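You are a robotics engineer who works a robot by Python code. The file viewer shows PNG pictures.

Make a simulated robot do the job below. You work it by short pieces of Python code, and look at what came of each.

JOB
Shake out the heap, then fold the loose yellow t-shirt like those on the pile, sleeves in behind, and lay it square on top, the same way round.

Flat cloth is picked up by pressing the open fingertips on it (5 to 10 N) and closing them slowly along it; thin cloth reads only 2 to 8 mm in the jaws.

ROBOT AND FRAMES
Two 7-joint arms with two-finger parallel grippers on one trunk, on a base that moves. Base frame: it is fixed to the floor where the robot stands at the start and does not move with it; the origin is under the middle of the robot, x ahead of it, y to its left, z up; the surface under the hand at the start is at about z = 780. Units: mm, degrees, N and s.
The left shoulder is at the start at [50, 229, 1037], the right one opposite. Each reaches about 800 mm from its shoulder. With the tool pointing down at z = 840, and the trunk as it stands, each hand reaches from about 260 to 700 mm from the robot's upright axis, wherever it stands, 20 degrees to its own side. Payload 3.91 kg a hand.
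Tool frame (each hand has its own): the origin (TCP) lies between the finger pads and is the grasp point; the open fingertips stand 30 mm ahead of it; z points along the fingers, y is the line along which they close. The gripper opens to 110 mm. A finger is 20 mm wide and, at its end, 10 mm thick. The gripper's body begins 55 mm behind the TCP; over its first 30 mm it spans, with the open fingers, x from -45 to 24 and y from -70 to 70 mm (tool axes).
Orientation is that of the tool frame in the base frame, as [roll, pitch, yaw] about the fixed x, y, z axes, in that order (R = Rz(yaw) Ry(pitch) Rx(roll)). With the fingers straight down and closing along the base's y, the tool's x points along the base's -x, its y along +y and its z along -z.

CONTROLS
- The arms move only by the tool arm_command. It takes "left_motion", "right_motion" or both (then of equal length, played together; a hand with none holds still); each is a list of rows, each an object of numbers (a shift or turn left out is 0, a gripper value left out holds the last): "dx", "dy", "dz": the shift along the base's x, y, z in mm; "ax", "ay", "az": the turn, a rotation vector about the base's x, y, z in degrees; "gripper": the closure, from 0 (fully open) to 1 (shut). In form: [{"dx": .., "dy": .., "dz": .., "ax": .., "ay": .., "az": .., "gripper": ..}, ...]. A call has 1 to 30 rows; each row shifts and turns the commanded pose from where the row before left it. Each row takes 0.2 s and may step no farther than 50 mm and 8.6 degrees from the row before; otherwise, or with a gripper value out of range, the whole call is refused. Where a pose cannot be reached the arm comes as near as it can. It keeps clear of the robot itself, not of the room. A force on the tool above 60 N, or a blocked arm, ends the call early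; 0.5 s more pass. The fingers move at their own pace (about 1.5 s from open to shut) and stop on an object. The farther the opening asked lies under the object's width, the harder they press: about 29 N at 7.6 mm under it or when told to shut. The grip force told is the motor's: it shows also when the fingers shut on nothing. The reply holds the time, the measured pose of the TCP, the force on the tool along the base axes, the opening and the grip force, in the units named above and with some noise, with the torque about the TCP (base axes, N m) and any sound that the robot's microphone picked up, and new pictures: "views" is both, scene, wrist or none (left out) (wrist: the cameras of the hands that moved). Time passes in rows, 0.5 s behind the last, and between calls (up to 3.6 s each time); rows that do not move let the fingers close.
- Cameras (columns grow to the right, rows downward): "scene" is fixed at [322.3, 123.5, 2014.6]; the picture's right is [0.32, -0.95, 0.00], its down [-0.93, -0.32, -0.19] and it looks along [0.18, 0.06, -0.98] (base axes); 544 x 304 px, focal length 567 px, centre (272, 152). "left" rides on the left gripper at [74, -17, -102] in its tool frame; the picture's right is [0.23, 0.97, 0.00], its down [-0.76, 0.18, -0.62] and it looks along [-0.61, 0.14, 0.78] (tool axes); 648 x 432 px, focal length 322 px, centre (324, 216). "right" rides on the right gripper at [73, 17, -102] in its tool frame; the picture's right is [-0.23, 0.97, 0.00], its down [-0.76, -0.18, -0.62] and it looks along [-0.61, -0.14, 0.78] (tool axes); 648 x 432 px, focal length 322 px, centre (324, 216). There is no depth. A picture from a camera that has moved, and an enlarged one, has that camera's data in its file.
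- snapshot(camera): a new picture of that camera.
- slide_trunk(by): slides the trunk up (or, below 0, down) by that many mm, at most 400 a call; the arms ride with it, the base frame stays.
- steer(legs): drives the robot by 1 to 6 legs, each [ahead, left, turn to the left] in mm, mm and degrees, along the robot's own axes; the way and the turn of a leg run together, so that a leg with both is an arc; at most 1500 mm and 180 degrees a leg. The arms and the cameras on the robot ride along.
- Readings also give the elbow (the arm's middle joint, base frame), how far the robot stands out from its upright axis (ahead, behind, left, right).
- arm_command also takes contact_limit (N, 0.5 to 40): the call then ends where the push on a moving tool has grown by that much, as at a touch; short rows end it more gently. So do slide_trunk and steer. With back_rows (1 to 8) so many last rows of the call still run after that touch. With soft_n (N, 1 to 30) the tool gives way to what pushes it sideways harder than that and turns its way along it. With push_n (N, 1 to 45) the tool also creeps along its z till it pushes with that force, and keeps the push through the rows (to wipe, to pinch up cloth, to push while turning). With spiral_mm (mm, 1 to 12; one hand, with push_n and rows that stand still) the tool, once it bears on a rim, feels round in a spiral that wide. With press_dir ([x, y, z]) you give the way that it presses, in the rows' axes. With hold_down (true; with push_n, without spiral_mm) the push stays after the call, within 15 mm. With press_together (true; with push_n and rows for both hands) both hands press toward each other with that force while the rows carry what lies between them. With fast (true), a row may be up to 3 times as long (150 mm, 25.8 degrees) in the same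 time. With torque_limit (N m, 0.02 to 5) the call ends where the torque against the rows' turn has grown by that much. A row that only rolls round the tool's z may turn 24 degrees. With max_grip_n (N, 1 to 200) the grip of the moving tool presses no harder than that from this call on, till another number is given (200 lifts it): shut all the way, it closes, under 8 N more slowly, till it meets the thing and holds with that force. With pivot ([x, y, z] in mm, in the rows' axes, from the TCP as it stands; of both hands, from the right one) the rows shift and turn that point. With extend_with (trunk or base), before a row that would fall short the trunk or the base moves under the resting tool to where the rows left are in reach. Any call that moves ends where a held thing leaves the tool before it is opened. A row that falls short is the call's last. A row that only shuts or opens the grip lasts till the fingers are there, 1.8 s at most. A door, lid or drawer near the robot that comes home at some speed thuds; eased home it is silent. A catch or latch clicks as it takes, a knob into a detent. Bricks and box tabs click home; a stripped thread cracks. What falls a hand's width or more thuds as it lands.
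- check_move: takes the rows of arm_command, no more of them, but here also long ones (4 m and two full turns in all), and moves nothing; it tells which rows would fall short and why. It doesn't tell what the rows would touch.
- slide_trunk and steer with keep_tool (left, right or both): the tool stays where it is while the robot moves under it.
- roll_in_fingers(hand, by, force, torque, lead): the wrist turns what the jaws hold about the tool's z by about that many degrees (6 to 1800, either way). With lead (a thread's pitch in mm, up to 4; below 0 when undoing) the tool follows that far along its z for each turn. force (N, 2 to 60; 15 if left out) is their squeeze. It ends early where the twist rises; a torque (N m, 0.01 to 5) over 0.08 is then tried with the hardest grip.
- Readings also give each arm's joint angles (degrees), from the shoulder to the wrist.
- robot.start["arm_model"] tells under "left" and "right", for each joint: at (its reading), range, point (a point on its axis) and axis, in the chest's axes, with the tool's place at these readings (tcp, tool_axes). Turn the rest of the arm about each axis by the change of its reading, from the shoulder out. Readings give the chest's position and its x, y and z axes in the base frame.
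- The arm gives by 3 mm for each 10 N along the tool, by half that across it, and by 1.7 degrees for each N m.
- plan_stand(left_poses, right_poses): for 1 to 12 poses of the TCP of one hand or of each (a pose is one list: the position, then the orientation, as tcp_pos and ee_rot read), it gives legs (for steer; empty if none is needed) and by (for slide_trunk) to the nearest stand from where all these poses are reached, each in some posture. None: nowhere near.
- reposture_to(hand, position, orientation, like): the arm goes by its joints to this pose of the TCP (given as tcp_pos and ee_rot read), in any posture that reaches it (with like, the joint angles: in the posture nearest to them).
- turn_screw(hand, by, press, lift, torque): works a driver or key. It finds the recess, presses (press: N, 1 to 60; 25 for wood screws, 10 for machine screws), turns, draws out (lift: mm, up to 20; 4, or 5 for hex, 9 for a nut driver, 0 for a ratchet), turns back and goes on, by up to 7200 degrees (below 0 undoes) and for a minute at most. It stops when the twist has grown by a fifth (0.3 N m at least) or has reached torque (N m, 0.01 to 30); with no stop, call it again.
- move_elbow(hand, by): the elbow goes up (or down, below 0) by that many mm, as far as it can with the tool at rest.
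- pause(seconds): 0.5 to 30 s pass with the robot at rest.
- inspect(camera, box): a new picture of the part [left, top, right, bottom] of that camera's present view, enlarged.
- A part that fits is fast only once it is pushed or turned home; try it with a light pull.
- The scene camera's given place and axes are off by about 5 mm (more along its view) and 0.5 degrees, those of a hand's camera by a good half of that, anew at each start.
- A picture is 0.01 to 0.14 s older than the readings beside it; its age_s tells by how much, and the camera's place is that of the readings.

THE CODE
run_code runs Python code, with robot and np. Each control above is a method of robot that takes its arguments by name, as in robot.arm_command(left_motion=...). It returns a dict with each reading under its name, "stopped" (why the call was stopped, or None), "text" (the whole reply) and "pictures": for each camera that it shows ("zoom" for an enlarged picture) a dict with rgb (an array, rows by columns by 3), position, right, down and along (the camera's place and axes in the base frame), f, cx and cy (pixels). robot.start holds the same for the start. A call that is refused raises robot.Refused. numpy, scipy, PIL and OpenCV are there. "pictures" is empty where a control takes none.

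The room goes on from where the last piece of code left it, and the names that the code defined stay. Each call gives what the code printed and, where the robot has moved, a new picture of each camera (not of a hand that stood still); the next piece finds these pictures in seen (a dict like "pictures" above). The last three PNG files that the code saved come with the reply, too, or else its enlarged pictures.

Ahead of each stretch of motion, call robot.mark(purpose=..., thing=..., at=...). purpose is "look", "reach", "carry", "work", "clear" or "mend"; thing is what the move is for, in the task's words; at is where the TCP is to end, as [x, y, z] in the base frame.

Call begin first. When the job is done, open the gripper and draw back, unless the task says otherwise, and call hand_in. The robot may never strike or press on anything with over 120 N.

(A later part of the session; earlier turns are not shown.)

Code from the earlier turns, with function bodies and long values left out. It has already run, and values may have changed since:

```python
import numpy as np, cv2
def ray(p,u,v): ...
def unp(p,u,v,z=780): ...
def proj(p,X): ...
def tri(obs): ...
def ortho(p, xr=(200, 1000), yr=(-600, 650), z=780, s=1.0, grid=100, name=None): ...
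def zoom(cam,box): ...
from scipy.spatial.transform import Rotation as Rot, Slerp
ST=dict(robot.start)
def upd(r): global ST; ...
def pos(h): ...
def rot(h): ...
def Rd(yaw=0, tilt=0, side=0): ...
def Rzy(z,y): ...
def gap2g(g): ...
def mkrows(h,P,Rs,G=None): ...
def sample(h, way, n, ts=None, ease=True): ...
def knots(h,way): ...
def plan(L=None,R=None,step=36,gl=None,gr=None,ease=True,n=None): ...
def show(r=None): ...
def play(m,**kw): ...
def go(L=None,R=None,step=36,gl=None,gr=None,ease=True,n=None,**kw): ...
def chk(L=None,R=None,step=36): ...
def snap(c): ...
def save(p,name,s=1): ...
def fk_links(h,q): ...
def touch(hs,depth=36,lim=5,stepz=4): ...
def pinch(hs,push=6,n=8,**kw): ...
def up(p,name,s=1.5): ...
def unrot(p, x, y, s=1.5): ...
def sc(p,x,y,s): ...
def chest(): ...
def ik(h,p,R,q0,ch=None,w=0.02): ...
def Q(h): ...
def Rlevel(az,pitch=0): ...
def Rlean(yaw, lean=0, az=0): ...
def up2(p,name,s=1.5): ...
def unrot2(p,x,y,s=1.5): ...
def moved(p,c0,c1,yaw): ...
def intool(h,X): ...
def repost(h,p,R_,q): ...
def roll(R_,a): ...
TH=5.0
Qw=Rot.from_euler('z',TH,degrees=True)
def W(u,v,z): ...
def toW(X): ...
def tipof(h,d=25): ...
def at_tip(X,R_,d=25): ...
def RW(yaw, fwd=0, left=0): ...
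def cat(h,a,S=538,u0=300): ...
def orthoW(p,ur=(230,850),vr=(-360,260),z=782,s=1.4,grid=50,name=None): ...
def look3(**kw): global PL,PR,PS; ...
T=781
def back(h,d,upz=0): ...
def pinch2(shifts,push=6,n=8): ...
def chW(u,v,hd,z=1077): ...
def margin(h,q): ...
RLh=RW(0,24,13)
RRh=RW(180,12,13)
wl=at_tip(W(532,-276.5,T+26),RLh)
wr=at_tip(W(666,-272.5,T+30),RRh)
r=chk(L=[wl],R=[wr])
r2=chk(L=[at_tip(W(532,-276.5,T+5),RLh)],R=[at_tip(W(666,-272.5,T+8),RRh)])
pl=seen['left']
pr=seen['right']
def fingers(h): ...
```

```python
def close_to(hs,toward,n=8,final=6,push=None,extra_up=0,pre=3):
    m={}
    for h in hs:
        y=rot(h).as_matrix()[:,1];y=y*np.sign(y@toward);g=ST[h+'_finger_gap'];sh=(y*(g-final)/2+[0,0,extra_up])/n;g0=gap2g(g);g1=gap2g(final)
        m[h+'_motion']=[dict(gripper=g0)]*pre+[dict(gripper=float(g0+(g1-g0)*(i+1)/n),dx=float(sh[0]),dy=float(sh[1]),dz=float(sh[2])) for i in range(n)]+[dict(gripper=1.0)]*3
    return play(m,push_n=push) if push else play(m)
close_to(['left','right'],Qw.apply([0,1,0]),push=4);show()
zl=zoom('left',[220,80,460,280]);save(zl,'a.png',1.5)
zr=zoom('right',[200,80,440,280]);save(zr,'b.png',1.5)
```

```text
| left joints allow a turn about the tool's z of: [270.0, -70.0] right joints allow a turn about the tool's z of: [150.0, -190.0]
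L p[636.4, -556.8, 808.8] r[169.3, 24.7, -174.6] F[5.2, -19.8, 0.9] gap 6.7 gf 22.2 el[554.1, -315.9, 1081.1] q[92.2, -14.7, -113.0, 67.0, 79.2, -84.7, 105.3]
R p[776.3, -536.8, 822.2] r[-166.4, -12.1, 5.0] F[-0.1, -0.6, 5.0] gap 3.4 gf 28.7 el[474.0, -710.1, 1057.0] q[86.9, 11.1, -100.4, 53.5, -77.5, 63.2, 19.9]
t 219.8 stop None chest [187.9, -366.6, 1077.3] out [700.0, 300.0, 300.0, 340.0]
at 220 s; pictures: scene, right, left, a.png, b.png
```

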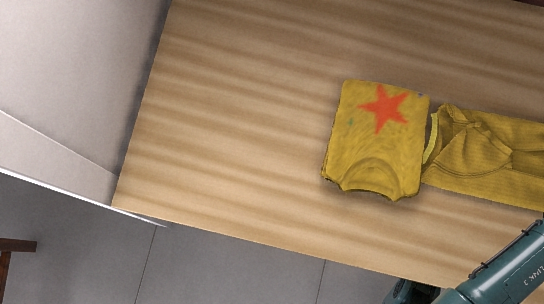

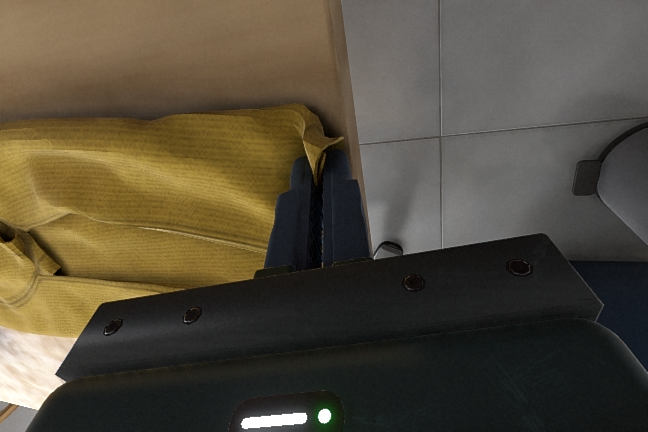

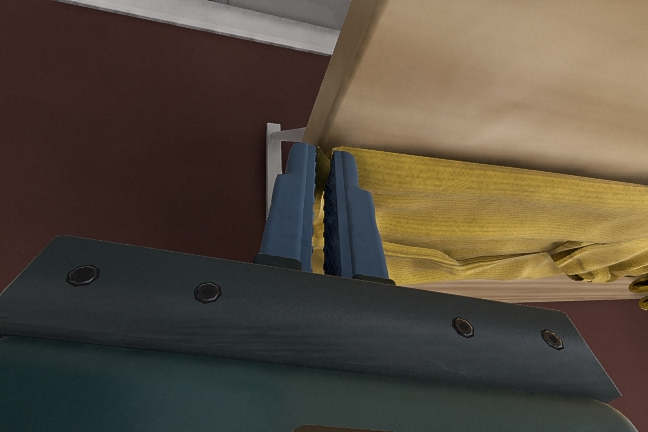

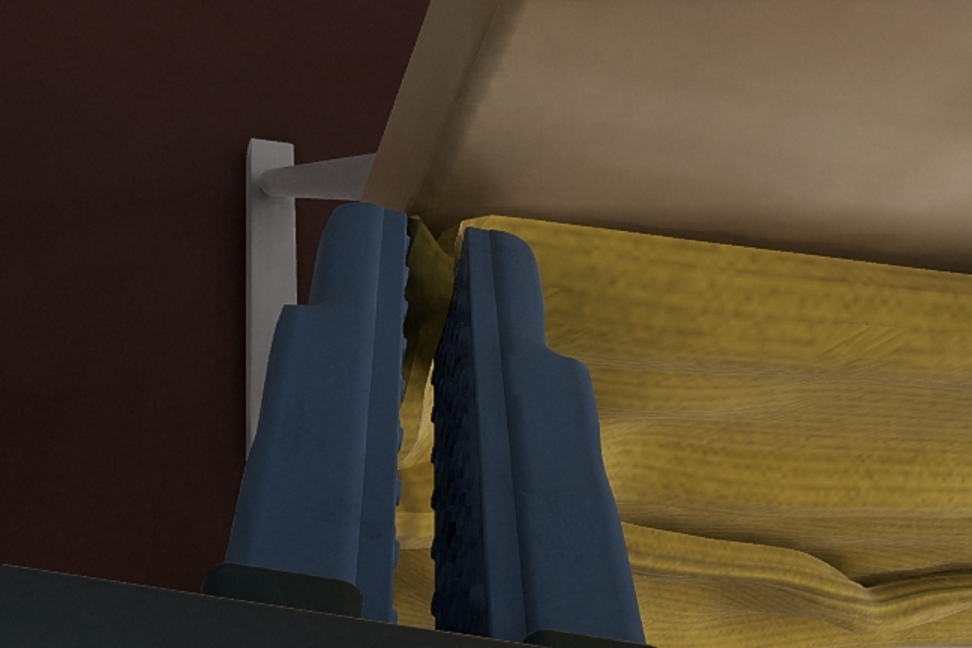

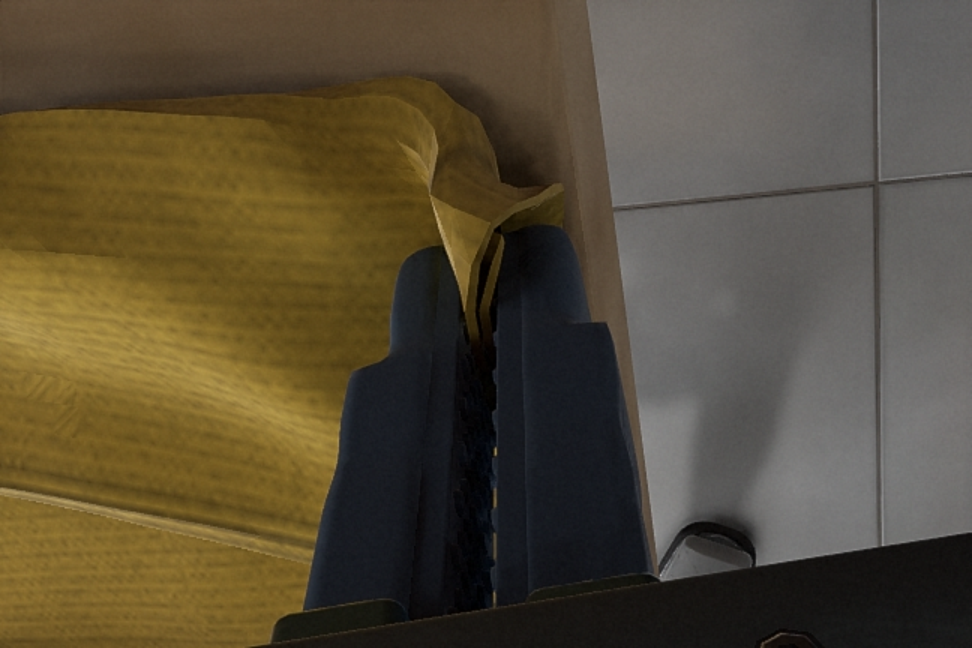

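```python
robot.mark(purpose='mend',thing='hem corners of the t-shirt',at=W(520,-272,822).round().tolist())
d=Qw.apply([0,-1,0])
play({'left_motion':[dict(dx=7*d[0],dy=7*d[1],dz=2,gripper=1.0),dict(dx=2*d[0],dy=2*d[1],dz=5),dict(dz=6),dict(),dict()],'right_motion':[dict(dz=2,gripper=1.0),dict(dz=4),dict(dz=4),dict(),dict()]});show()
zl=zoom('left',[220,80,460,280]);save(zl,'a.png',1.5)
zr=zoom('right',[200,80,440,280]);save(zr,'b.png',1.5)
```

```text
| left joints allow a turn about the tool's z of: [270.0, -70.0] right joints allow a turn about the tool's z of: [150.0, -190.0]
L p[636.9, -556.9, 820.4] r[167.0, 24.3, -174.9] F[0.0, 0.3, -0.5] gap 4.4 gf 29.2 el[550.1, -320.9, 1083.9] q[92.7, -16.0, -112.0, 64.5, 80.7, -87.6, 103.1]
R p[776.2, -535.4, 830.8] r[-166.5, -12.0, 5.0] F[-0.5, 0.5, -0.1] gap 3.4 gf 29.4 el[474.1, -710.0, 1061.2] q[87.7, 11.3, -100.1, 54.0, -77.3, 64.0, 20.2]
t 221.0 stop None chest [187.6, -365.5, 1077.2] out [700.0, 300.0, 300.0, 340.0]
at 221 s; pictures: scene, right, left, a.png, b.png
```

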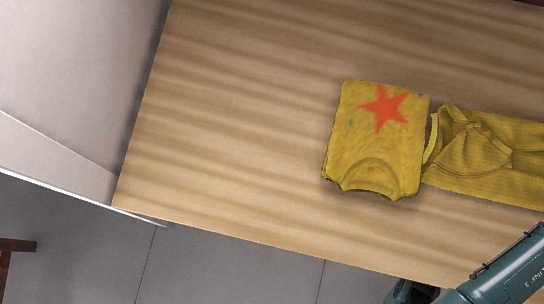

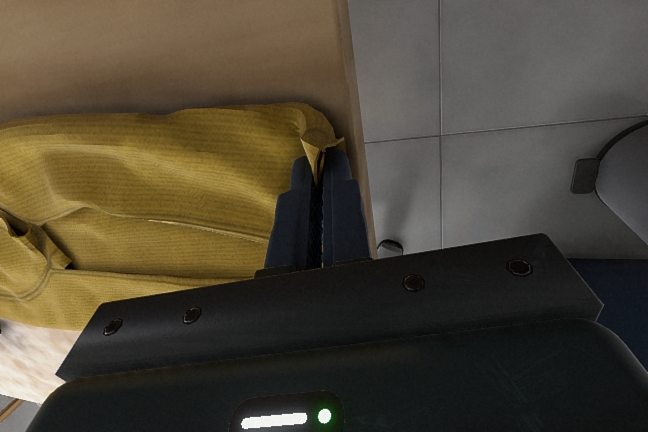

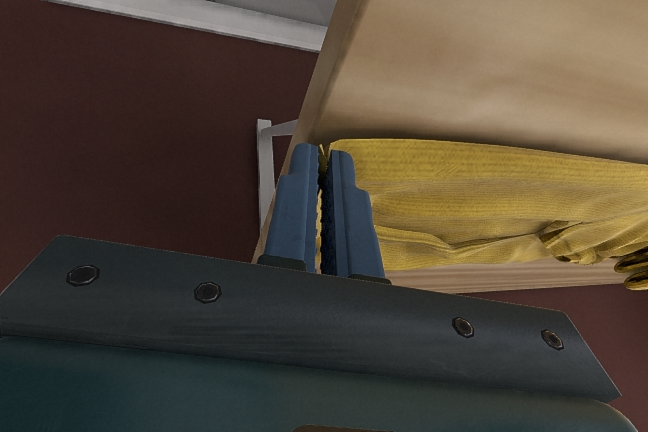

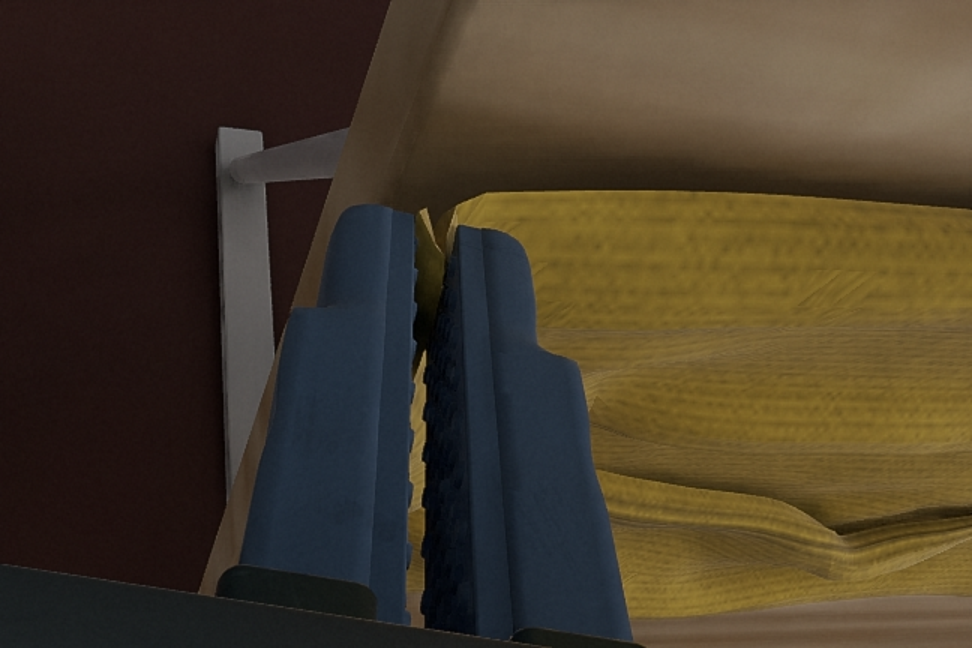

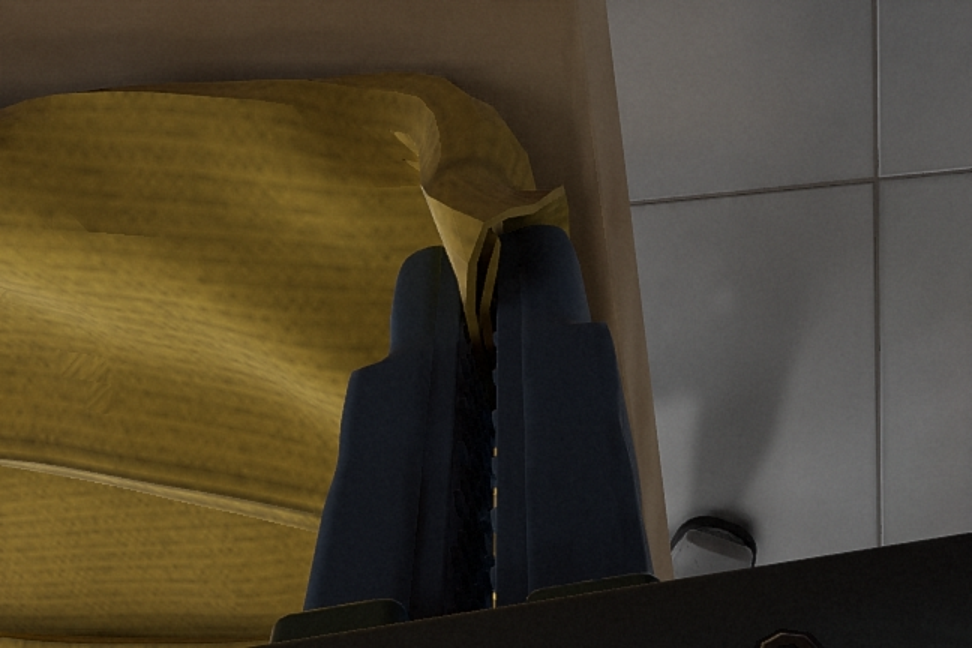

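```python
tl=toW(tipof('left'));tr=toW(tipof('right'));print(tl.round(),tr.round())
Lw=[at_tip(W(tl[0]-2,tl[1]-60,tl[2]+18),RW(0,24,-8))];Rw=[at_tip(W(tr[0]+2,tr[1]-60,tr[2]+18),RW(180,12,-4))]
r=chk(L=Lw,R=Rw)
if 'every row is in reach' in r['text']:
    robot.mark(purpose='work',thing='fold the t-shirt in half',at=Lw[0][0].round().tolist())
    go(L=Lw,R=Rw,step=16);show()
    PS=zoom('scene',[400,80,544,230]);orthoW(PS,ur=(430,780),vr=(-130,260),s=2.2,name='a.png')
```

```text
[ 530. -265.  798.] [ 666. -255.  807.]
every row is in reach
| left joints allow a turn about the tool's z of: [280.0, -70.0] right joints allow a turn about the tool's z of: [140.0, -200.0]
L p[639.3, -607.7, 838.5] r[-172.0, 23.8, -175.1] F[0.8, 1.0, -0.3] gap 4.2 gf 29.0 el[564.1, -297.9, 1090.8] q[93.9, -10.9, -107.7, 72.2, 73.5, -71.0, 105.6]
R p[782.6, -587.9, 849.0] r[175.9, -11.9, 5.1] F[-0.4, 0.7, -0.5] gap 3.4 gf 29.4 el[475.9, -705.1, 1091.0] q[93.7, 10.1, -107.8, 54.6, -86.1, 69.3, 27.2]
t 223.2 stop None chest [187.6, -365.6, 1077.1] out [700.0, 300.0, 300.0, 340.0]
at 223 s; pictures: scene, right, left, a.png
```

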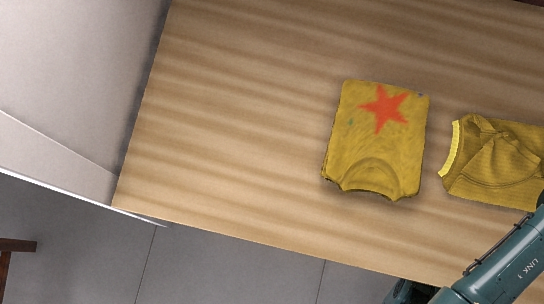

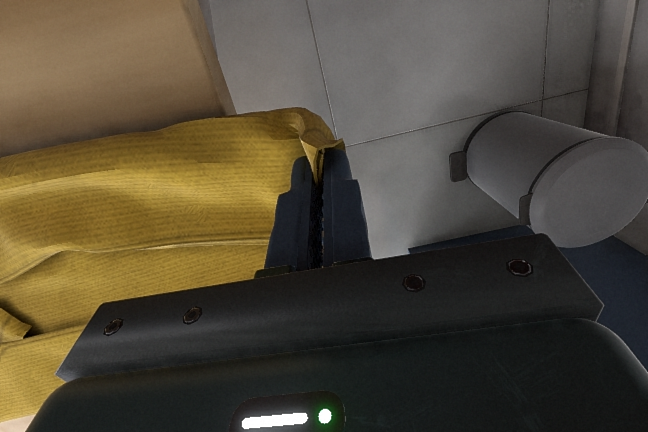

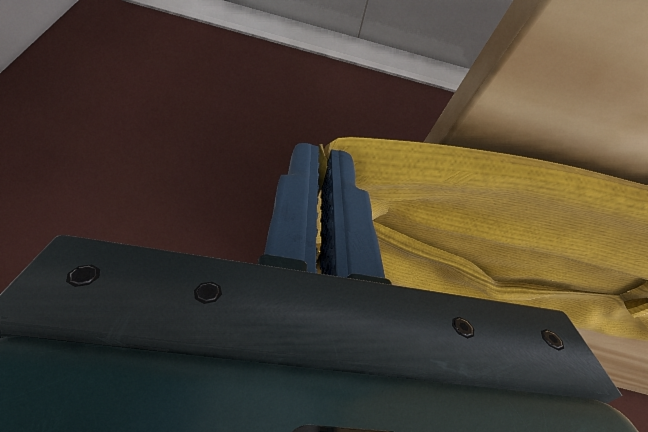

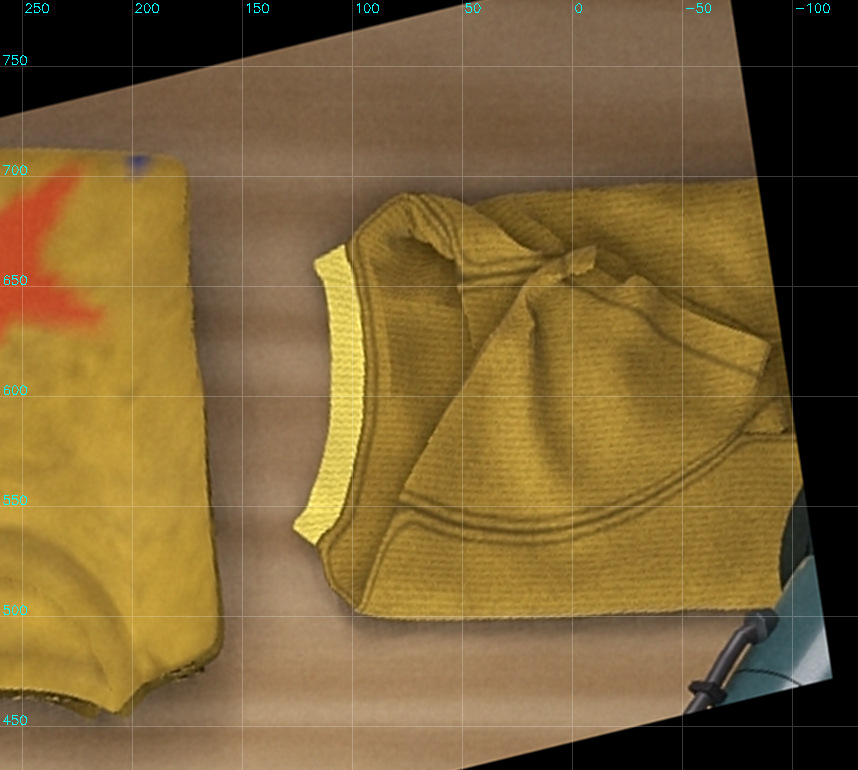

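```python
def ev(ch,lst,ql=None,qr=None):
    ql=Q('left') if ql is None else ql;qr=Q('right') if qr is None else qr
    for nm,lt,rt in lst:
        ql,e,el=ik('left',*at_tip(W(*lt[:3]),RW(*lt[3:])),ql,ch=ch);qr,e2,er=ik('right',*at_tip(W(*rt[:3]),RW(*rt[3:])),qr,ch=ch)
        print('  ',nm,ql,e,margin('left',ql),'|',qr,e2,margin('right',qr))
    return ql,qr
mid=[('up',(528,-215,955,0,24,-5),(668,-205,960,180,14,0)),('apex',(528,-110,980,0,25,-10),(668,-105,985,180,16,0)),('over',(528,-50,965,0,26,-15),(668,-55,968,180,20,2))]
ql,qr=ev(chest(),mid)
for b in [(90,150,0),(90,170,-5),(90,130,3)]:
    print(b)
    ev(chW(*b),[mid[2],('lay',(528,85,805,0,24,-30),(668,75,815,180,12,-25)),('pinch',(525,100,790,0,20,-14),(675,90,795,180,10,-14)),
      ('far',(690,385,1050,-90,15,0),(690,235,1050,90,18,8)),('near',(505,370,840,-90,40,0),(505,220,840,90,40,0))],ql,qr)
```

```text
up [110.   9. -98.  97.  85. -84. 106.] 0.0 31 | [ 105.    1. -100.   54.  -79.   80.   34.] 0.0 24
   apex [114.  32. -96. 120.  84. -83. 104.] 0.0 24 | [108. -13. -99.  44. -79.  81.  39.] 0.0 10
   over [112.  48. -97. 132.  79. -78. 101.] 0.0 12 | [107. -17. -99.  46. -81.  75.  45.] 0.0 6
(90, 150, 0)
   over [107. -10. -93.  83.  81. -73.  94.] 0.0 13 | [ 113.   40. -106.   89.  -86.   74.   47.] 0.0 41
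   lay [  85.   23. -104.  111.   52.  -48.   97.] 0.0 33 | [  96.   -1. -117.   59.  -93.   86.   63.] 0.0 22
   pinch [  89.   15. -106.  106.   62.  -63.   98.] 0.0 38 | [  93.    3. -113.   59.  -91.   78.   59.] 0.0 26
   far [109.  34. -88.  69.  91. -95. -56.] 0.0 20 | [113. -10. -98.  39. -75.  82. 138.] 0.0 13
   near [ 80.  66. -98. 142.  34. -76.  -5.] 0.0 2 | [  55.    0.  -76.  110. -163.  113.  171.] 2.8 1
(90, 170, -5)
   over [107.  -8. -94.  83.  80. -74.  96.] 0.0 15 | [ 111.   35. -105.   83.  -85.   73.   42.] 0.0 42
   lay [  85.   26. -104.  113.   49.  -51.  102.] 0.0 31 | [  95.   -6. -117.   54.  -93.   85.   58.] 0.0 17
   pinch [  88.   18. -105.  108.   60.  -65.  102.] 0.0 36 | [  92.   -2. -113.   53.  -91.   78.   53.] 0.0 21
   far [109.  41. -87.  75.  91. -97. -51.] 0.0 18 | [112. -16. -96.  32. -75.  83. 132.] 0.0 7
   near [ 77.  68. -95. 143.  34. -80.  -2.] 7.5 1 | [  57.   -0.  -79.  110. -162.  109.  171.] 0.0 1
(90, 130, 3)
   over [107. -10. -93.  85.  81. -72.  92.] 0.0 13 | [ 114.   42. -107.   92.  -87.   75.   51.] 0.0 40
   lay [  85.   23. -104.  111.   54.  -46.   92.] 0.0 33 | [  96.    0. -117.   60.  -93.   87.   65.] 0.0 23
   pinch [  89.   15. -106.  106.   63.  -61.   95.] 0.0 38 | [  93.    4. -113.   60.  -91.   79.   61.] 0.0 27
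   far [109.  31. -88.  64.  92. -94. -60.] 0.0 21 | [113.  -9. -98.  40. -76.  83. 141.] 0.0 14
   near [ 80.  66. -97. 139.  35. -72. -10.] 0.0 5 | [  55.   -1.  -75.  108. -163.  114.  171.] 6.8 1
at 223 s; pictures: none, as the robot has not moved
```

```python
Lw=[at_tip(W(528,-290,885),RW(0,24,-6))]+[at_tip(W(*l[:3]),RW(*l[3:])) for _,l,_ in mid]
Rw=[at_tip(W(668,-280,892),RW(180,13,-2))]+[at_tip(W(*l[:3]),RW(*l[3:])) for _,_,l in mid]
r=chk(L=Lw,R=Rw,step=24)
def legs_to(u,v,hd):
    c,A=chest();h0=np.degrees(np.arctan2(A[1,0],A[0,0]));dh=TH+hd-h0
    d=W(u,v,0)-[c[0],c[1],0]
    loc=Rot.from_euler('z',-(h0+dh/2),degrees=True).apply(d)
    k=1 if abs(dh)<1e-3 else np.radians(dh)/2/np.sin(np.radians(dh)/2)
    return [[float(loc[0]*k),float(loc[1]*k),float(dh)]]
if 'every row is in reach' in r['text']:
    robot.mark(purpose='work',thing='fold the t-shirt in half',at=W(518,98,826).round().tolist())
    go(L=Lw,R=Rw,step=24);show()
    lg=legs_to(90,150,0);print(lg)
    r=upd(robot.steer(legs=lg,keep_tool='both'));print(r['stopped'],ST['robot x, y, heading'],toW(chest()[0]));show()
    print(toW(tipof('left')).round(),toW(tipof('right')).round())
    look3(ur=(430,780),vr=(-200,260),s=1.9)
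```

```text
every row is in reach
| left joints allow a turn about the tool's z of: [270.0, -70.0] right joints allow a turn about the tool's z of: [130.0, -210.0]
L p[614.1, -331.7, 986.4] r[-165.1, 26.1, -174.8] F[0.4, 0.1, -0.6] gap 4.1 gf 29.2 el[540.2, 10.2, 1157.9] q[112.0, 48.0, -96.9, 131.7, 78.9, -77.9, 101.0]
R p[756.6, -331.0, 991.6] r[-178.3, -20.0, 5.2] F[-0.6, 0.5, -0.2] gap 3.4 gf 28.8 el[481.1, -556.0, 1156.9] q[106.5, -17.2, -99.0, 45.9, -82.0, 75.7, 45.0]
t 226.8 stop None chest [187.6, -365.7, 1077.3] out [600.0, 300.0, 500.0, 300.0]
[[-29.66761764792363, 189.13760664508706, 18.191308023217815]]
None [170.2, -178.5, 5.0] [  89.99196549  149.72643771 1076.8       ]
L p[615.1, -330.8, 986.1] r[-165.0, 26.1, -174.7] F[0.9, 0.7, -0.4] gap 4.1 gf 29.3 el[496.1, 8.9, 1162.0] q[106.5, -10.0, -92.4, 83.0, 79.8, -73.2, 93.7]
R p[757.7, -329.9, 992.0] r[-177.9, -19.9, 5.4] F[-1.0, 0.6, -0.3] gap 3.4 gf 29.4 el[488.8, -563.2, 1168.8] q[113.1, 40.2, -106.8, 88.5, -85.5, 73.7, 47.0]
t 231.6 stop None chest [171.6, -176.0, 1076.8] out [630.0, 300.0, 300.0, 480.0]
[529. -50. 964.] [669. -54. 969.]
at 232 s; pictures: scene, right, left, a.png, b.png, c.png
```

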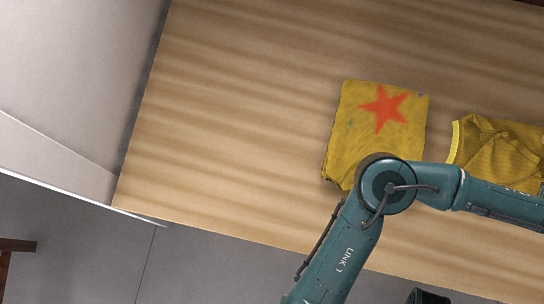

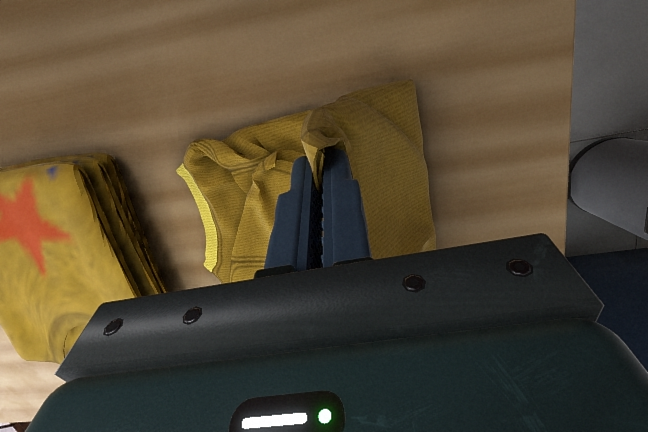

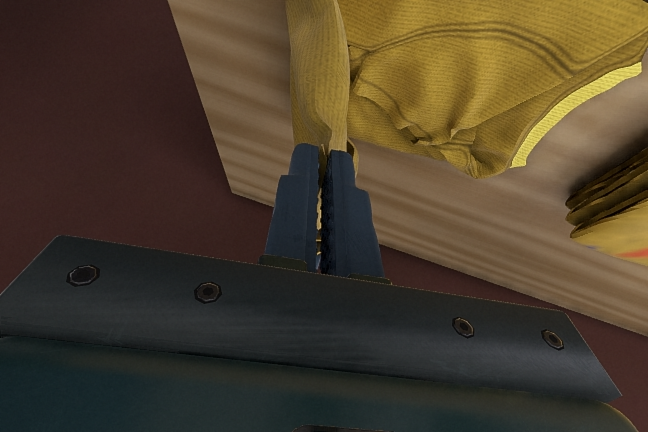

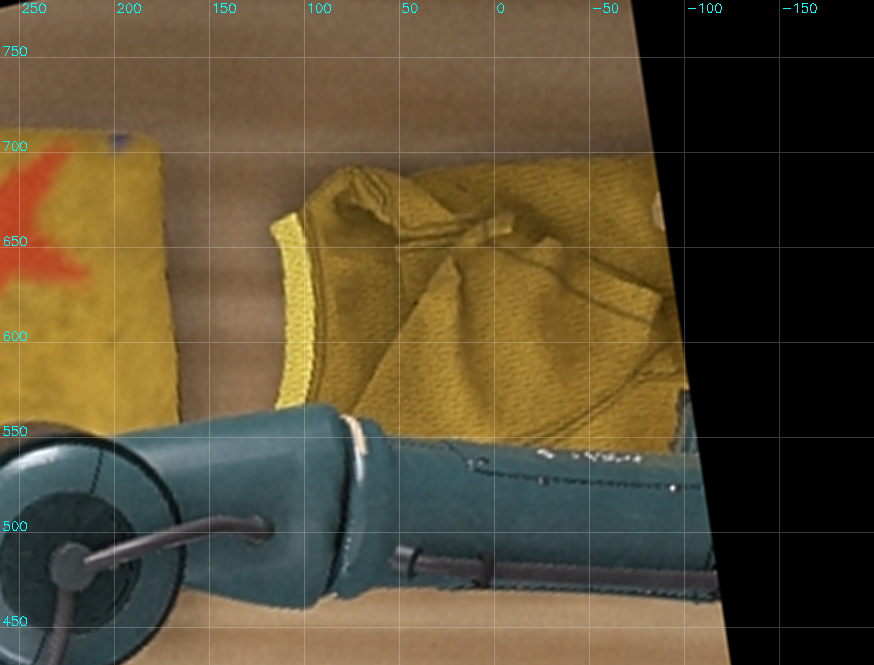

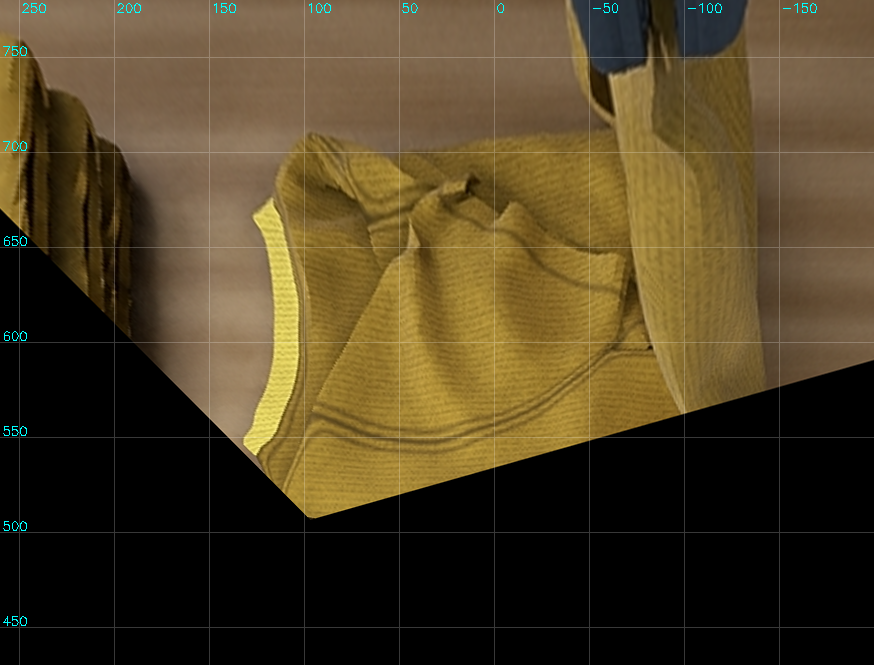

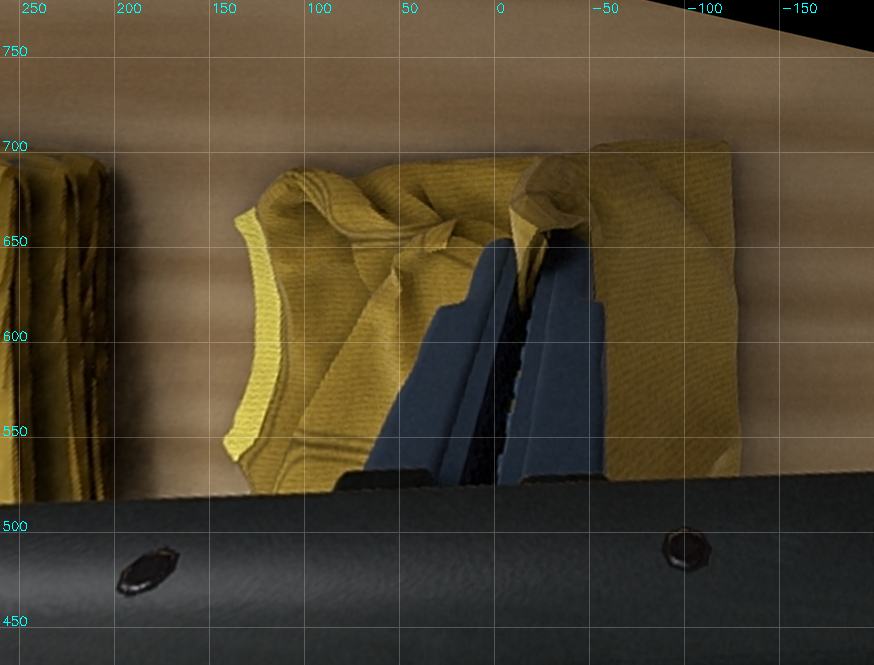

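```python
zr=zoom('right',[0,140,200,320]);save(zr,'a.png',1.5)
zp=zoom('scene',[310,70,440,210]);save(zp,'b.png',2)
zl=zoom('left',[520,100,648,280]);save(zl,'c.png',1.5)
```

```text
at 232 s; pictures: a.png, b.png, c.png
```

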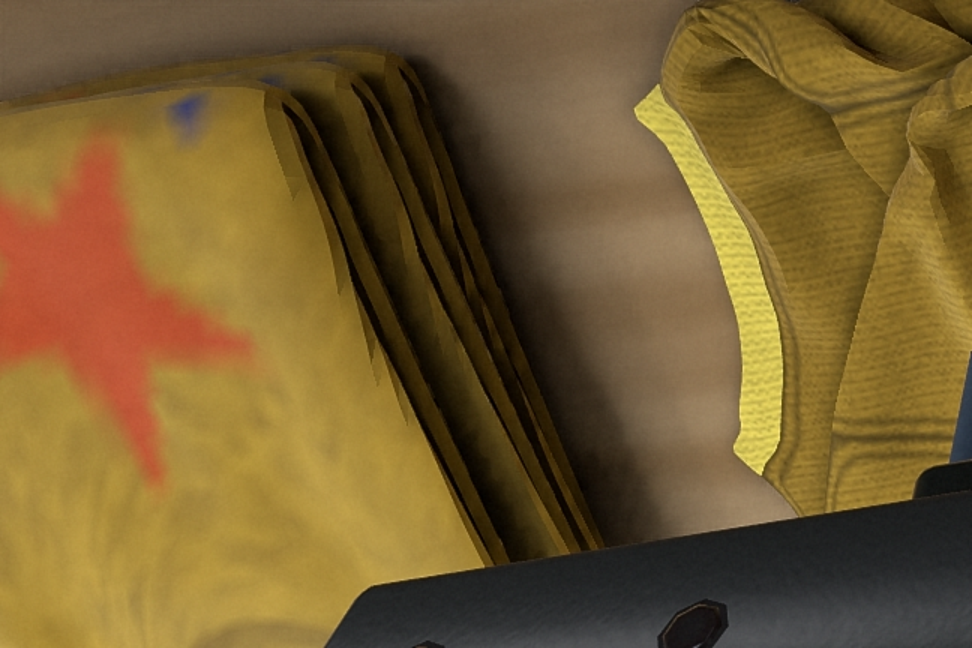

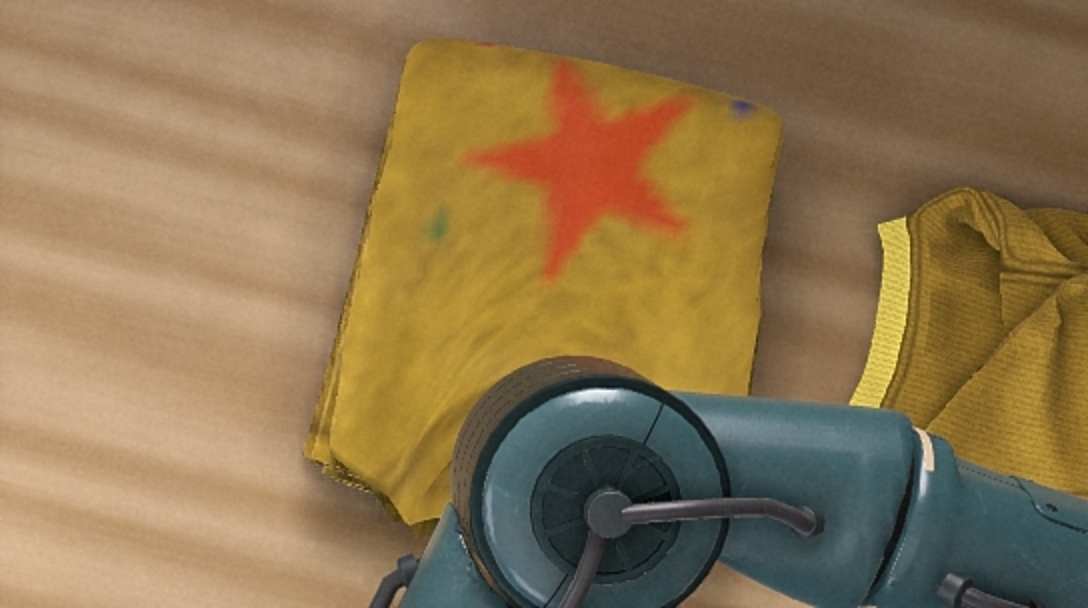

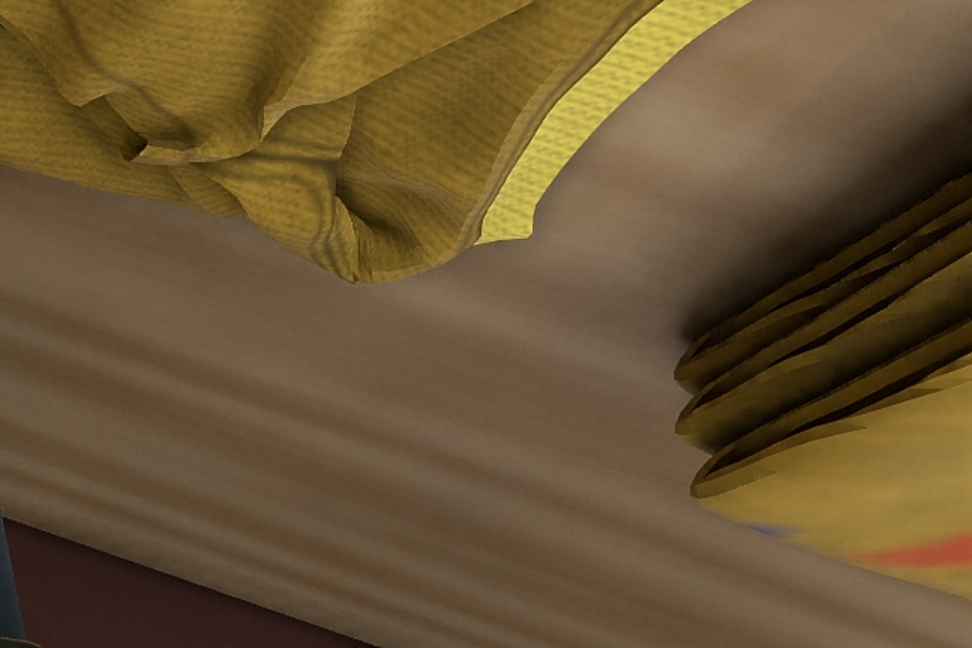

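```python
def tw(obs):
    X,res=tri(obs);return (toW(X)-[0,0,T]).round(),np.round(res,0).tolist()
print('blue R+S',tw([sc(zr,187,115,1.5),sc(zp,741,107,2)]),' L+R',tw([sc(zr,187,115,1.5),sc(zl,762,530,1.5)]))
print('star1',tw([sc(zr,157,490,1.5),sc(zp,549,283,2)]),'star2',tw([sc(zr,257,350,1.5),sc(zp,690,231,2)]))
print('collar R+S',tw([sc(zr,635,108,1.5),sc(zp,877,224,2)]),' L+R',tw([sc(zr,635,108,1.5),sc(zl,531,236,1.5)]))
print('pile corner',tw([sc(zr,272,88,1.5),sc(zl,693,497,1.5)]),'bottom',tw([sc(zr,395,55,1.5),sc(zl,676,378,1.5)]))
print('cuff hook',tw([sc(zr,912,112,1.5),sc(zl,263,137,1.5)]),'arch',tw([sc(zr,688,12,1.5),sc(zl,358,283,1.5)]))
```

```text
blue R+S (array([687., 212.,  68.]), [[10.0, 9.0], [-0.0, -4.0]])  L+R (array([691., 217.,  59.]), [[14.0, -4.0], [8.0, 10.0]])
star1 (array([581., 286.,  60.]), [[13.0, 9.0], [-1.0, -6.0]]) star2 (array([621., 225.,  66.]), [[12.0, 10.0], [-1.0, -6.0]])
collar R+S (array([662., 124.,  16.]), [[9.0, 9.0], [-1.0, -5.0]])  L+R (array([665., 130.,   3.]), [[9.0, -2.0], [7.0, 6.0]])
pile corner (array([693., 198.,  53.]), [[9.0, -2.0], [5.0, 6.0]]) bottom (array([695., 195.,  11.]), [[8.0, -2.0], [5.0, 6.0]])
cuff hook (array([651.,  43.,  14.]), [[6.0, -1.0], [5.0, 3.0]]) arch (array([690.,  93.,  20.]), [[11.0, -2.0], [8.0, 7.0]])
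at 232 s; pictures: none, as the robot has not moved
```

```python
Lw=[at_tip(W(528,12,T+138),RW(0,25,-18)),at_tip(W(527,62,T+72),RW(0,24,-20)),at_tip(W(526,84,T+20),RW(0,22,-20))]
Rw=[at_tip(W(669,12,T+144),RW(180,17,-8)),at_tip(W(668,60,T+80),RW(180,14,-17)),at_tip(W(667,82,T+34),RW(180,12,-22))]
r=chk(L=Lw,R=Rw,step=20)
if 'every row is in reach' in r['text']:
    robot.mark(purpose='work',thing='fold the t-shirt in half',at=Lw[-1][0].round().tolist())
    go(L=Lw,R=Rw,step=20);upd(robot.pause(seconds=.5));show()
    look3(ur=(430,780),vr=(-200,260),s=1.9)
```

```text
every row is in reach
| left joints allow a turn about the tool's z of: [320.0, -130.0] right joints allow a turn about the tool's z of: [110.0, -230.0]
L p[601.9, -195.4, 823.5] r[-159.8, 22.1, -174.8] F[0.3, 0.0, 0.8] gap 4.1 gf 29.2 el[497.1, 151.0, 1073.1] q[90.2, 16.0, -106.8, 108.0, 58.5, -56.4, 100.0]
R p[746.4, -183.7, 838.0] r[158.0, -12.0, 5.2] F[0.3, -0.1, 0.0] gap 3.4 gf 29.3 el[548.0, -356.0, 1104.1] q[96.6, 0.4, -116.7, 61.0, -92.2, 83.4, 63.0]
t 235.2 stop None chest [171.6, -176.0, 1077.8] out [650.0, 300.0, 350.0, 300.0]
at 235 s; pictures: scene, right, left, a.png, b.png, c.png
```

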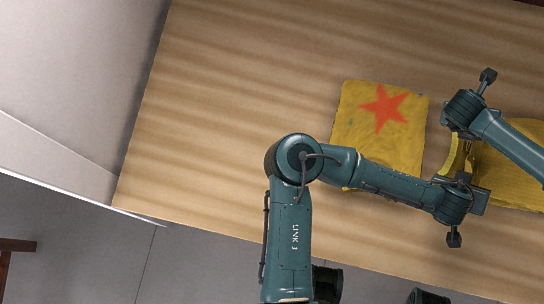

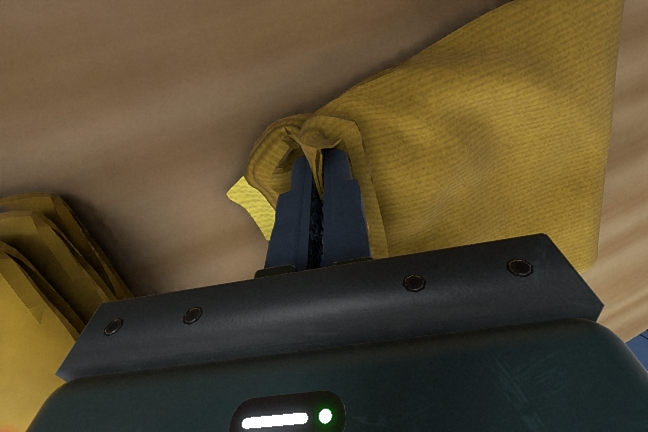

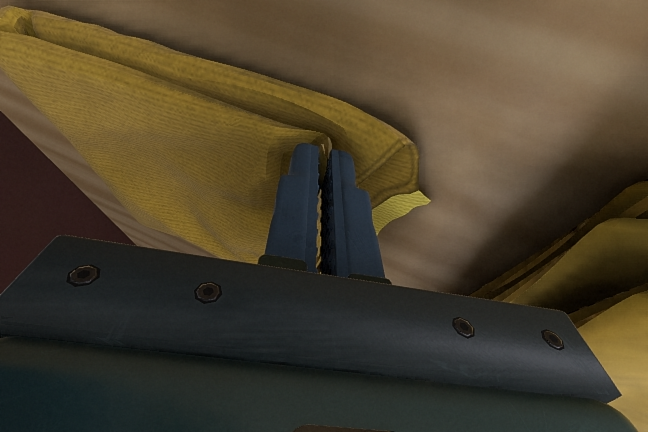

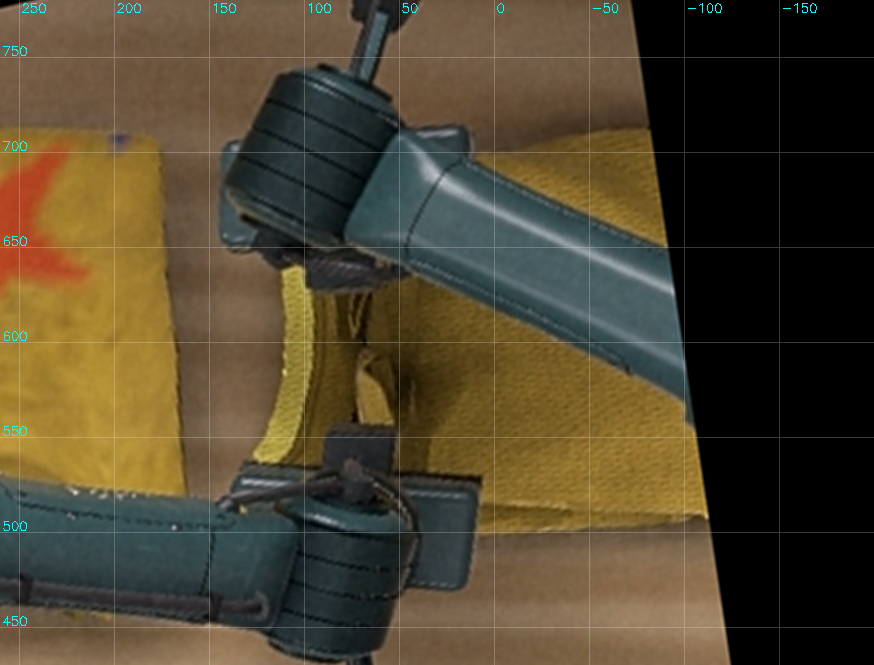

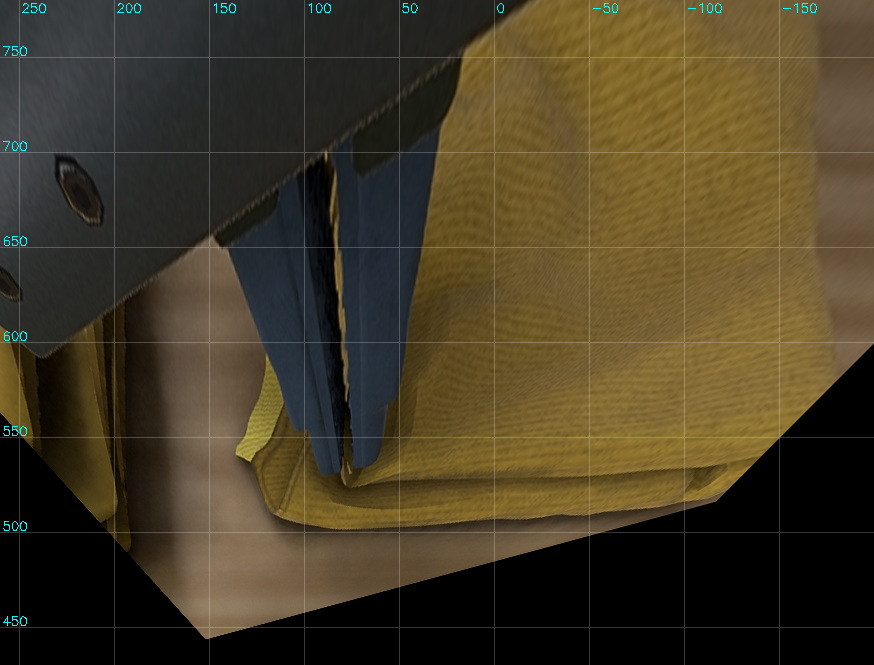

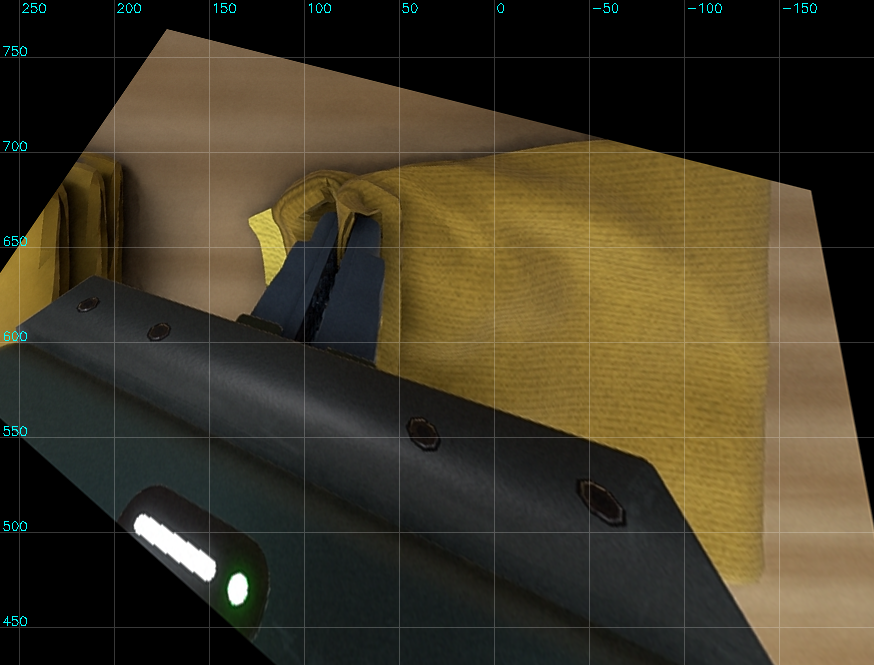

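```python
robot.mark(purpose='work',thing='fold the t-shirt in half',at=W(517,103,824).round().tolist())
go(L=[at_tip(W(525,95,T+20),RW(0,22,-18))],R=[at_tip(W(667,92,T+34),RW(180,12,-22))],n=2)
robot.mark(purpose='clear',thing='hem of the t-shirt',at=W(516,115,870).round().tolist())
play({'left_motion':[dict(gripper=gap2g(18))],'right_motion':[dict(gripper=gap2g(18))]})
Lw=[at_tip(W(520,112,T+48),RW(0,22,-18)),at_tip(W(522,106,T+72),RW(0,20,-11))]
Rw=[at_tip(W(666,112,T+62),RW(180,12,-20)),at_tip(W(672,102,T+82),RW(180,10,-12))]
go(L=Lw,R=Rw,step=14);go(L=[(None,None)],R=[(None,None)],gl=gap2g(56),gr=gap2g(56),n=2);show()
zl=zoom('left',[200,20,500,240]);save(zl,'a.png',1.5)
zr=zoom('right',[170,20,470,240]);save(zr,'b.png',1.5)
```

```text
| left joints allow a turn about the tool's z of: [310.0, -130.0] right joints allow a turn about the tool's z of: [110.0, -230.0]
| left joints allow a turn about the tool's z of: [310.0, -130.0] right joints allow a turn about the tool's z of: [110.0, -230.0]
| left joints allow a turn about the tool's z of: [270.0, -110.0] right joints allow a turn about the tool's z of: [110.0, -230.0]
| left joints allow a turn about the tool's z of: [270.0, -110.0] right joints allow a turn about the tool's z of: [110.0, -230.0]
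L p[596.8, -178.7, 876.1] r[-169.2, 20.0, -175.0] F[0.3, 0.3, -0.1] gap 56.1 gf 0.1 el[496.0, 141.9, 1119.1] q[98.7, 14.4, -103.5, 108.4, 72.8, -67.5, 97.1]
R p[751.1, -168.2, 887.3] r[167.8, -10.1, 5.0] F[-0.3, 0.0, 0.4] gap 56.4 gf 0.0 el[548.1, -374.8, 1125.0] q[100.0, 4.1, -109.8, 61.8, -87.2, 82.8, 57.9]
t 240.0 stop None chest [171.6, -175.9, 1077.8] out [660.0, 300.0, 340.0, 300.0]
at 240 s; pictures: scene, right, left, a.png, b.png
```

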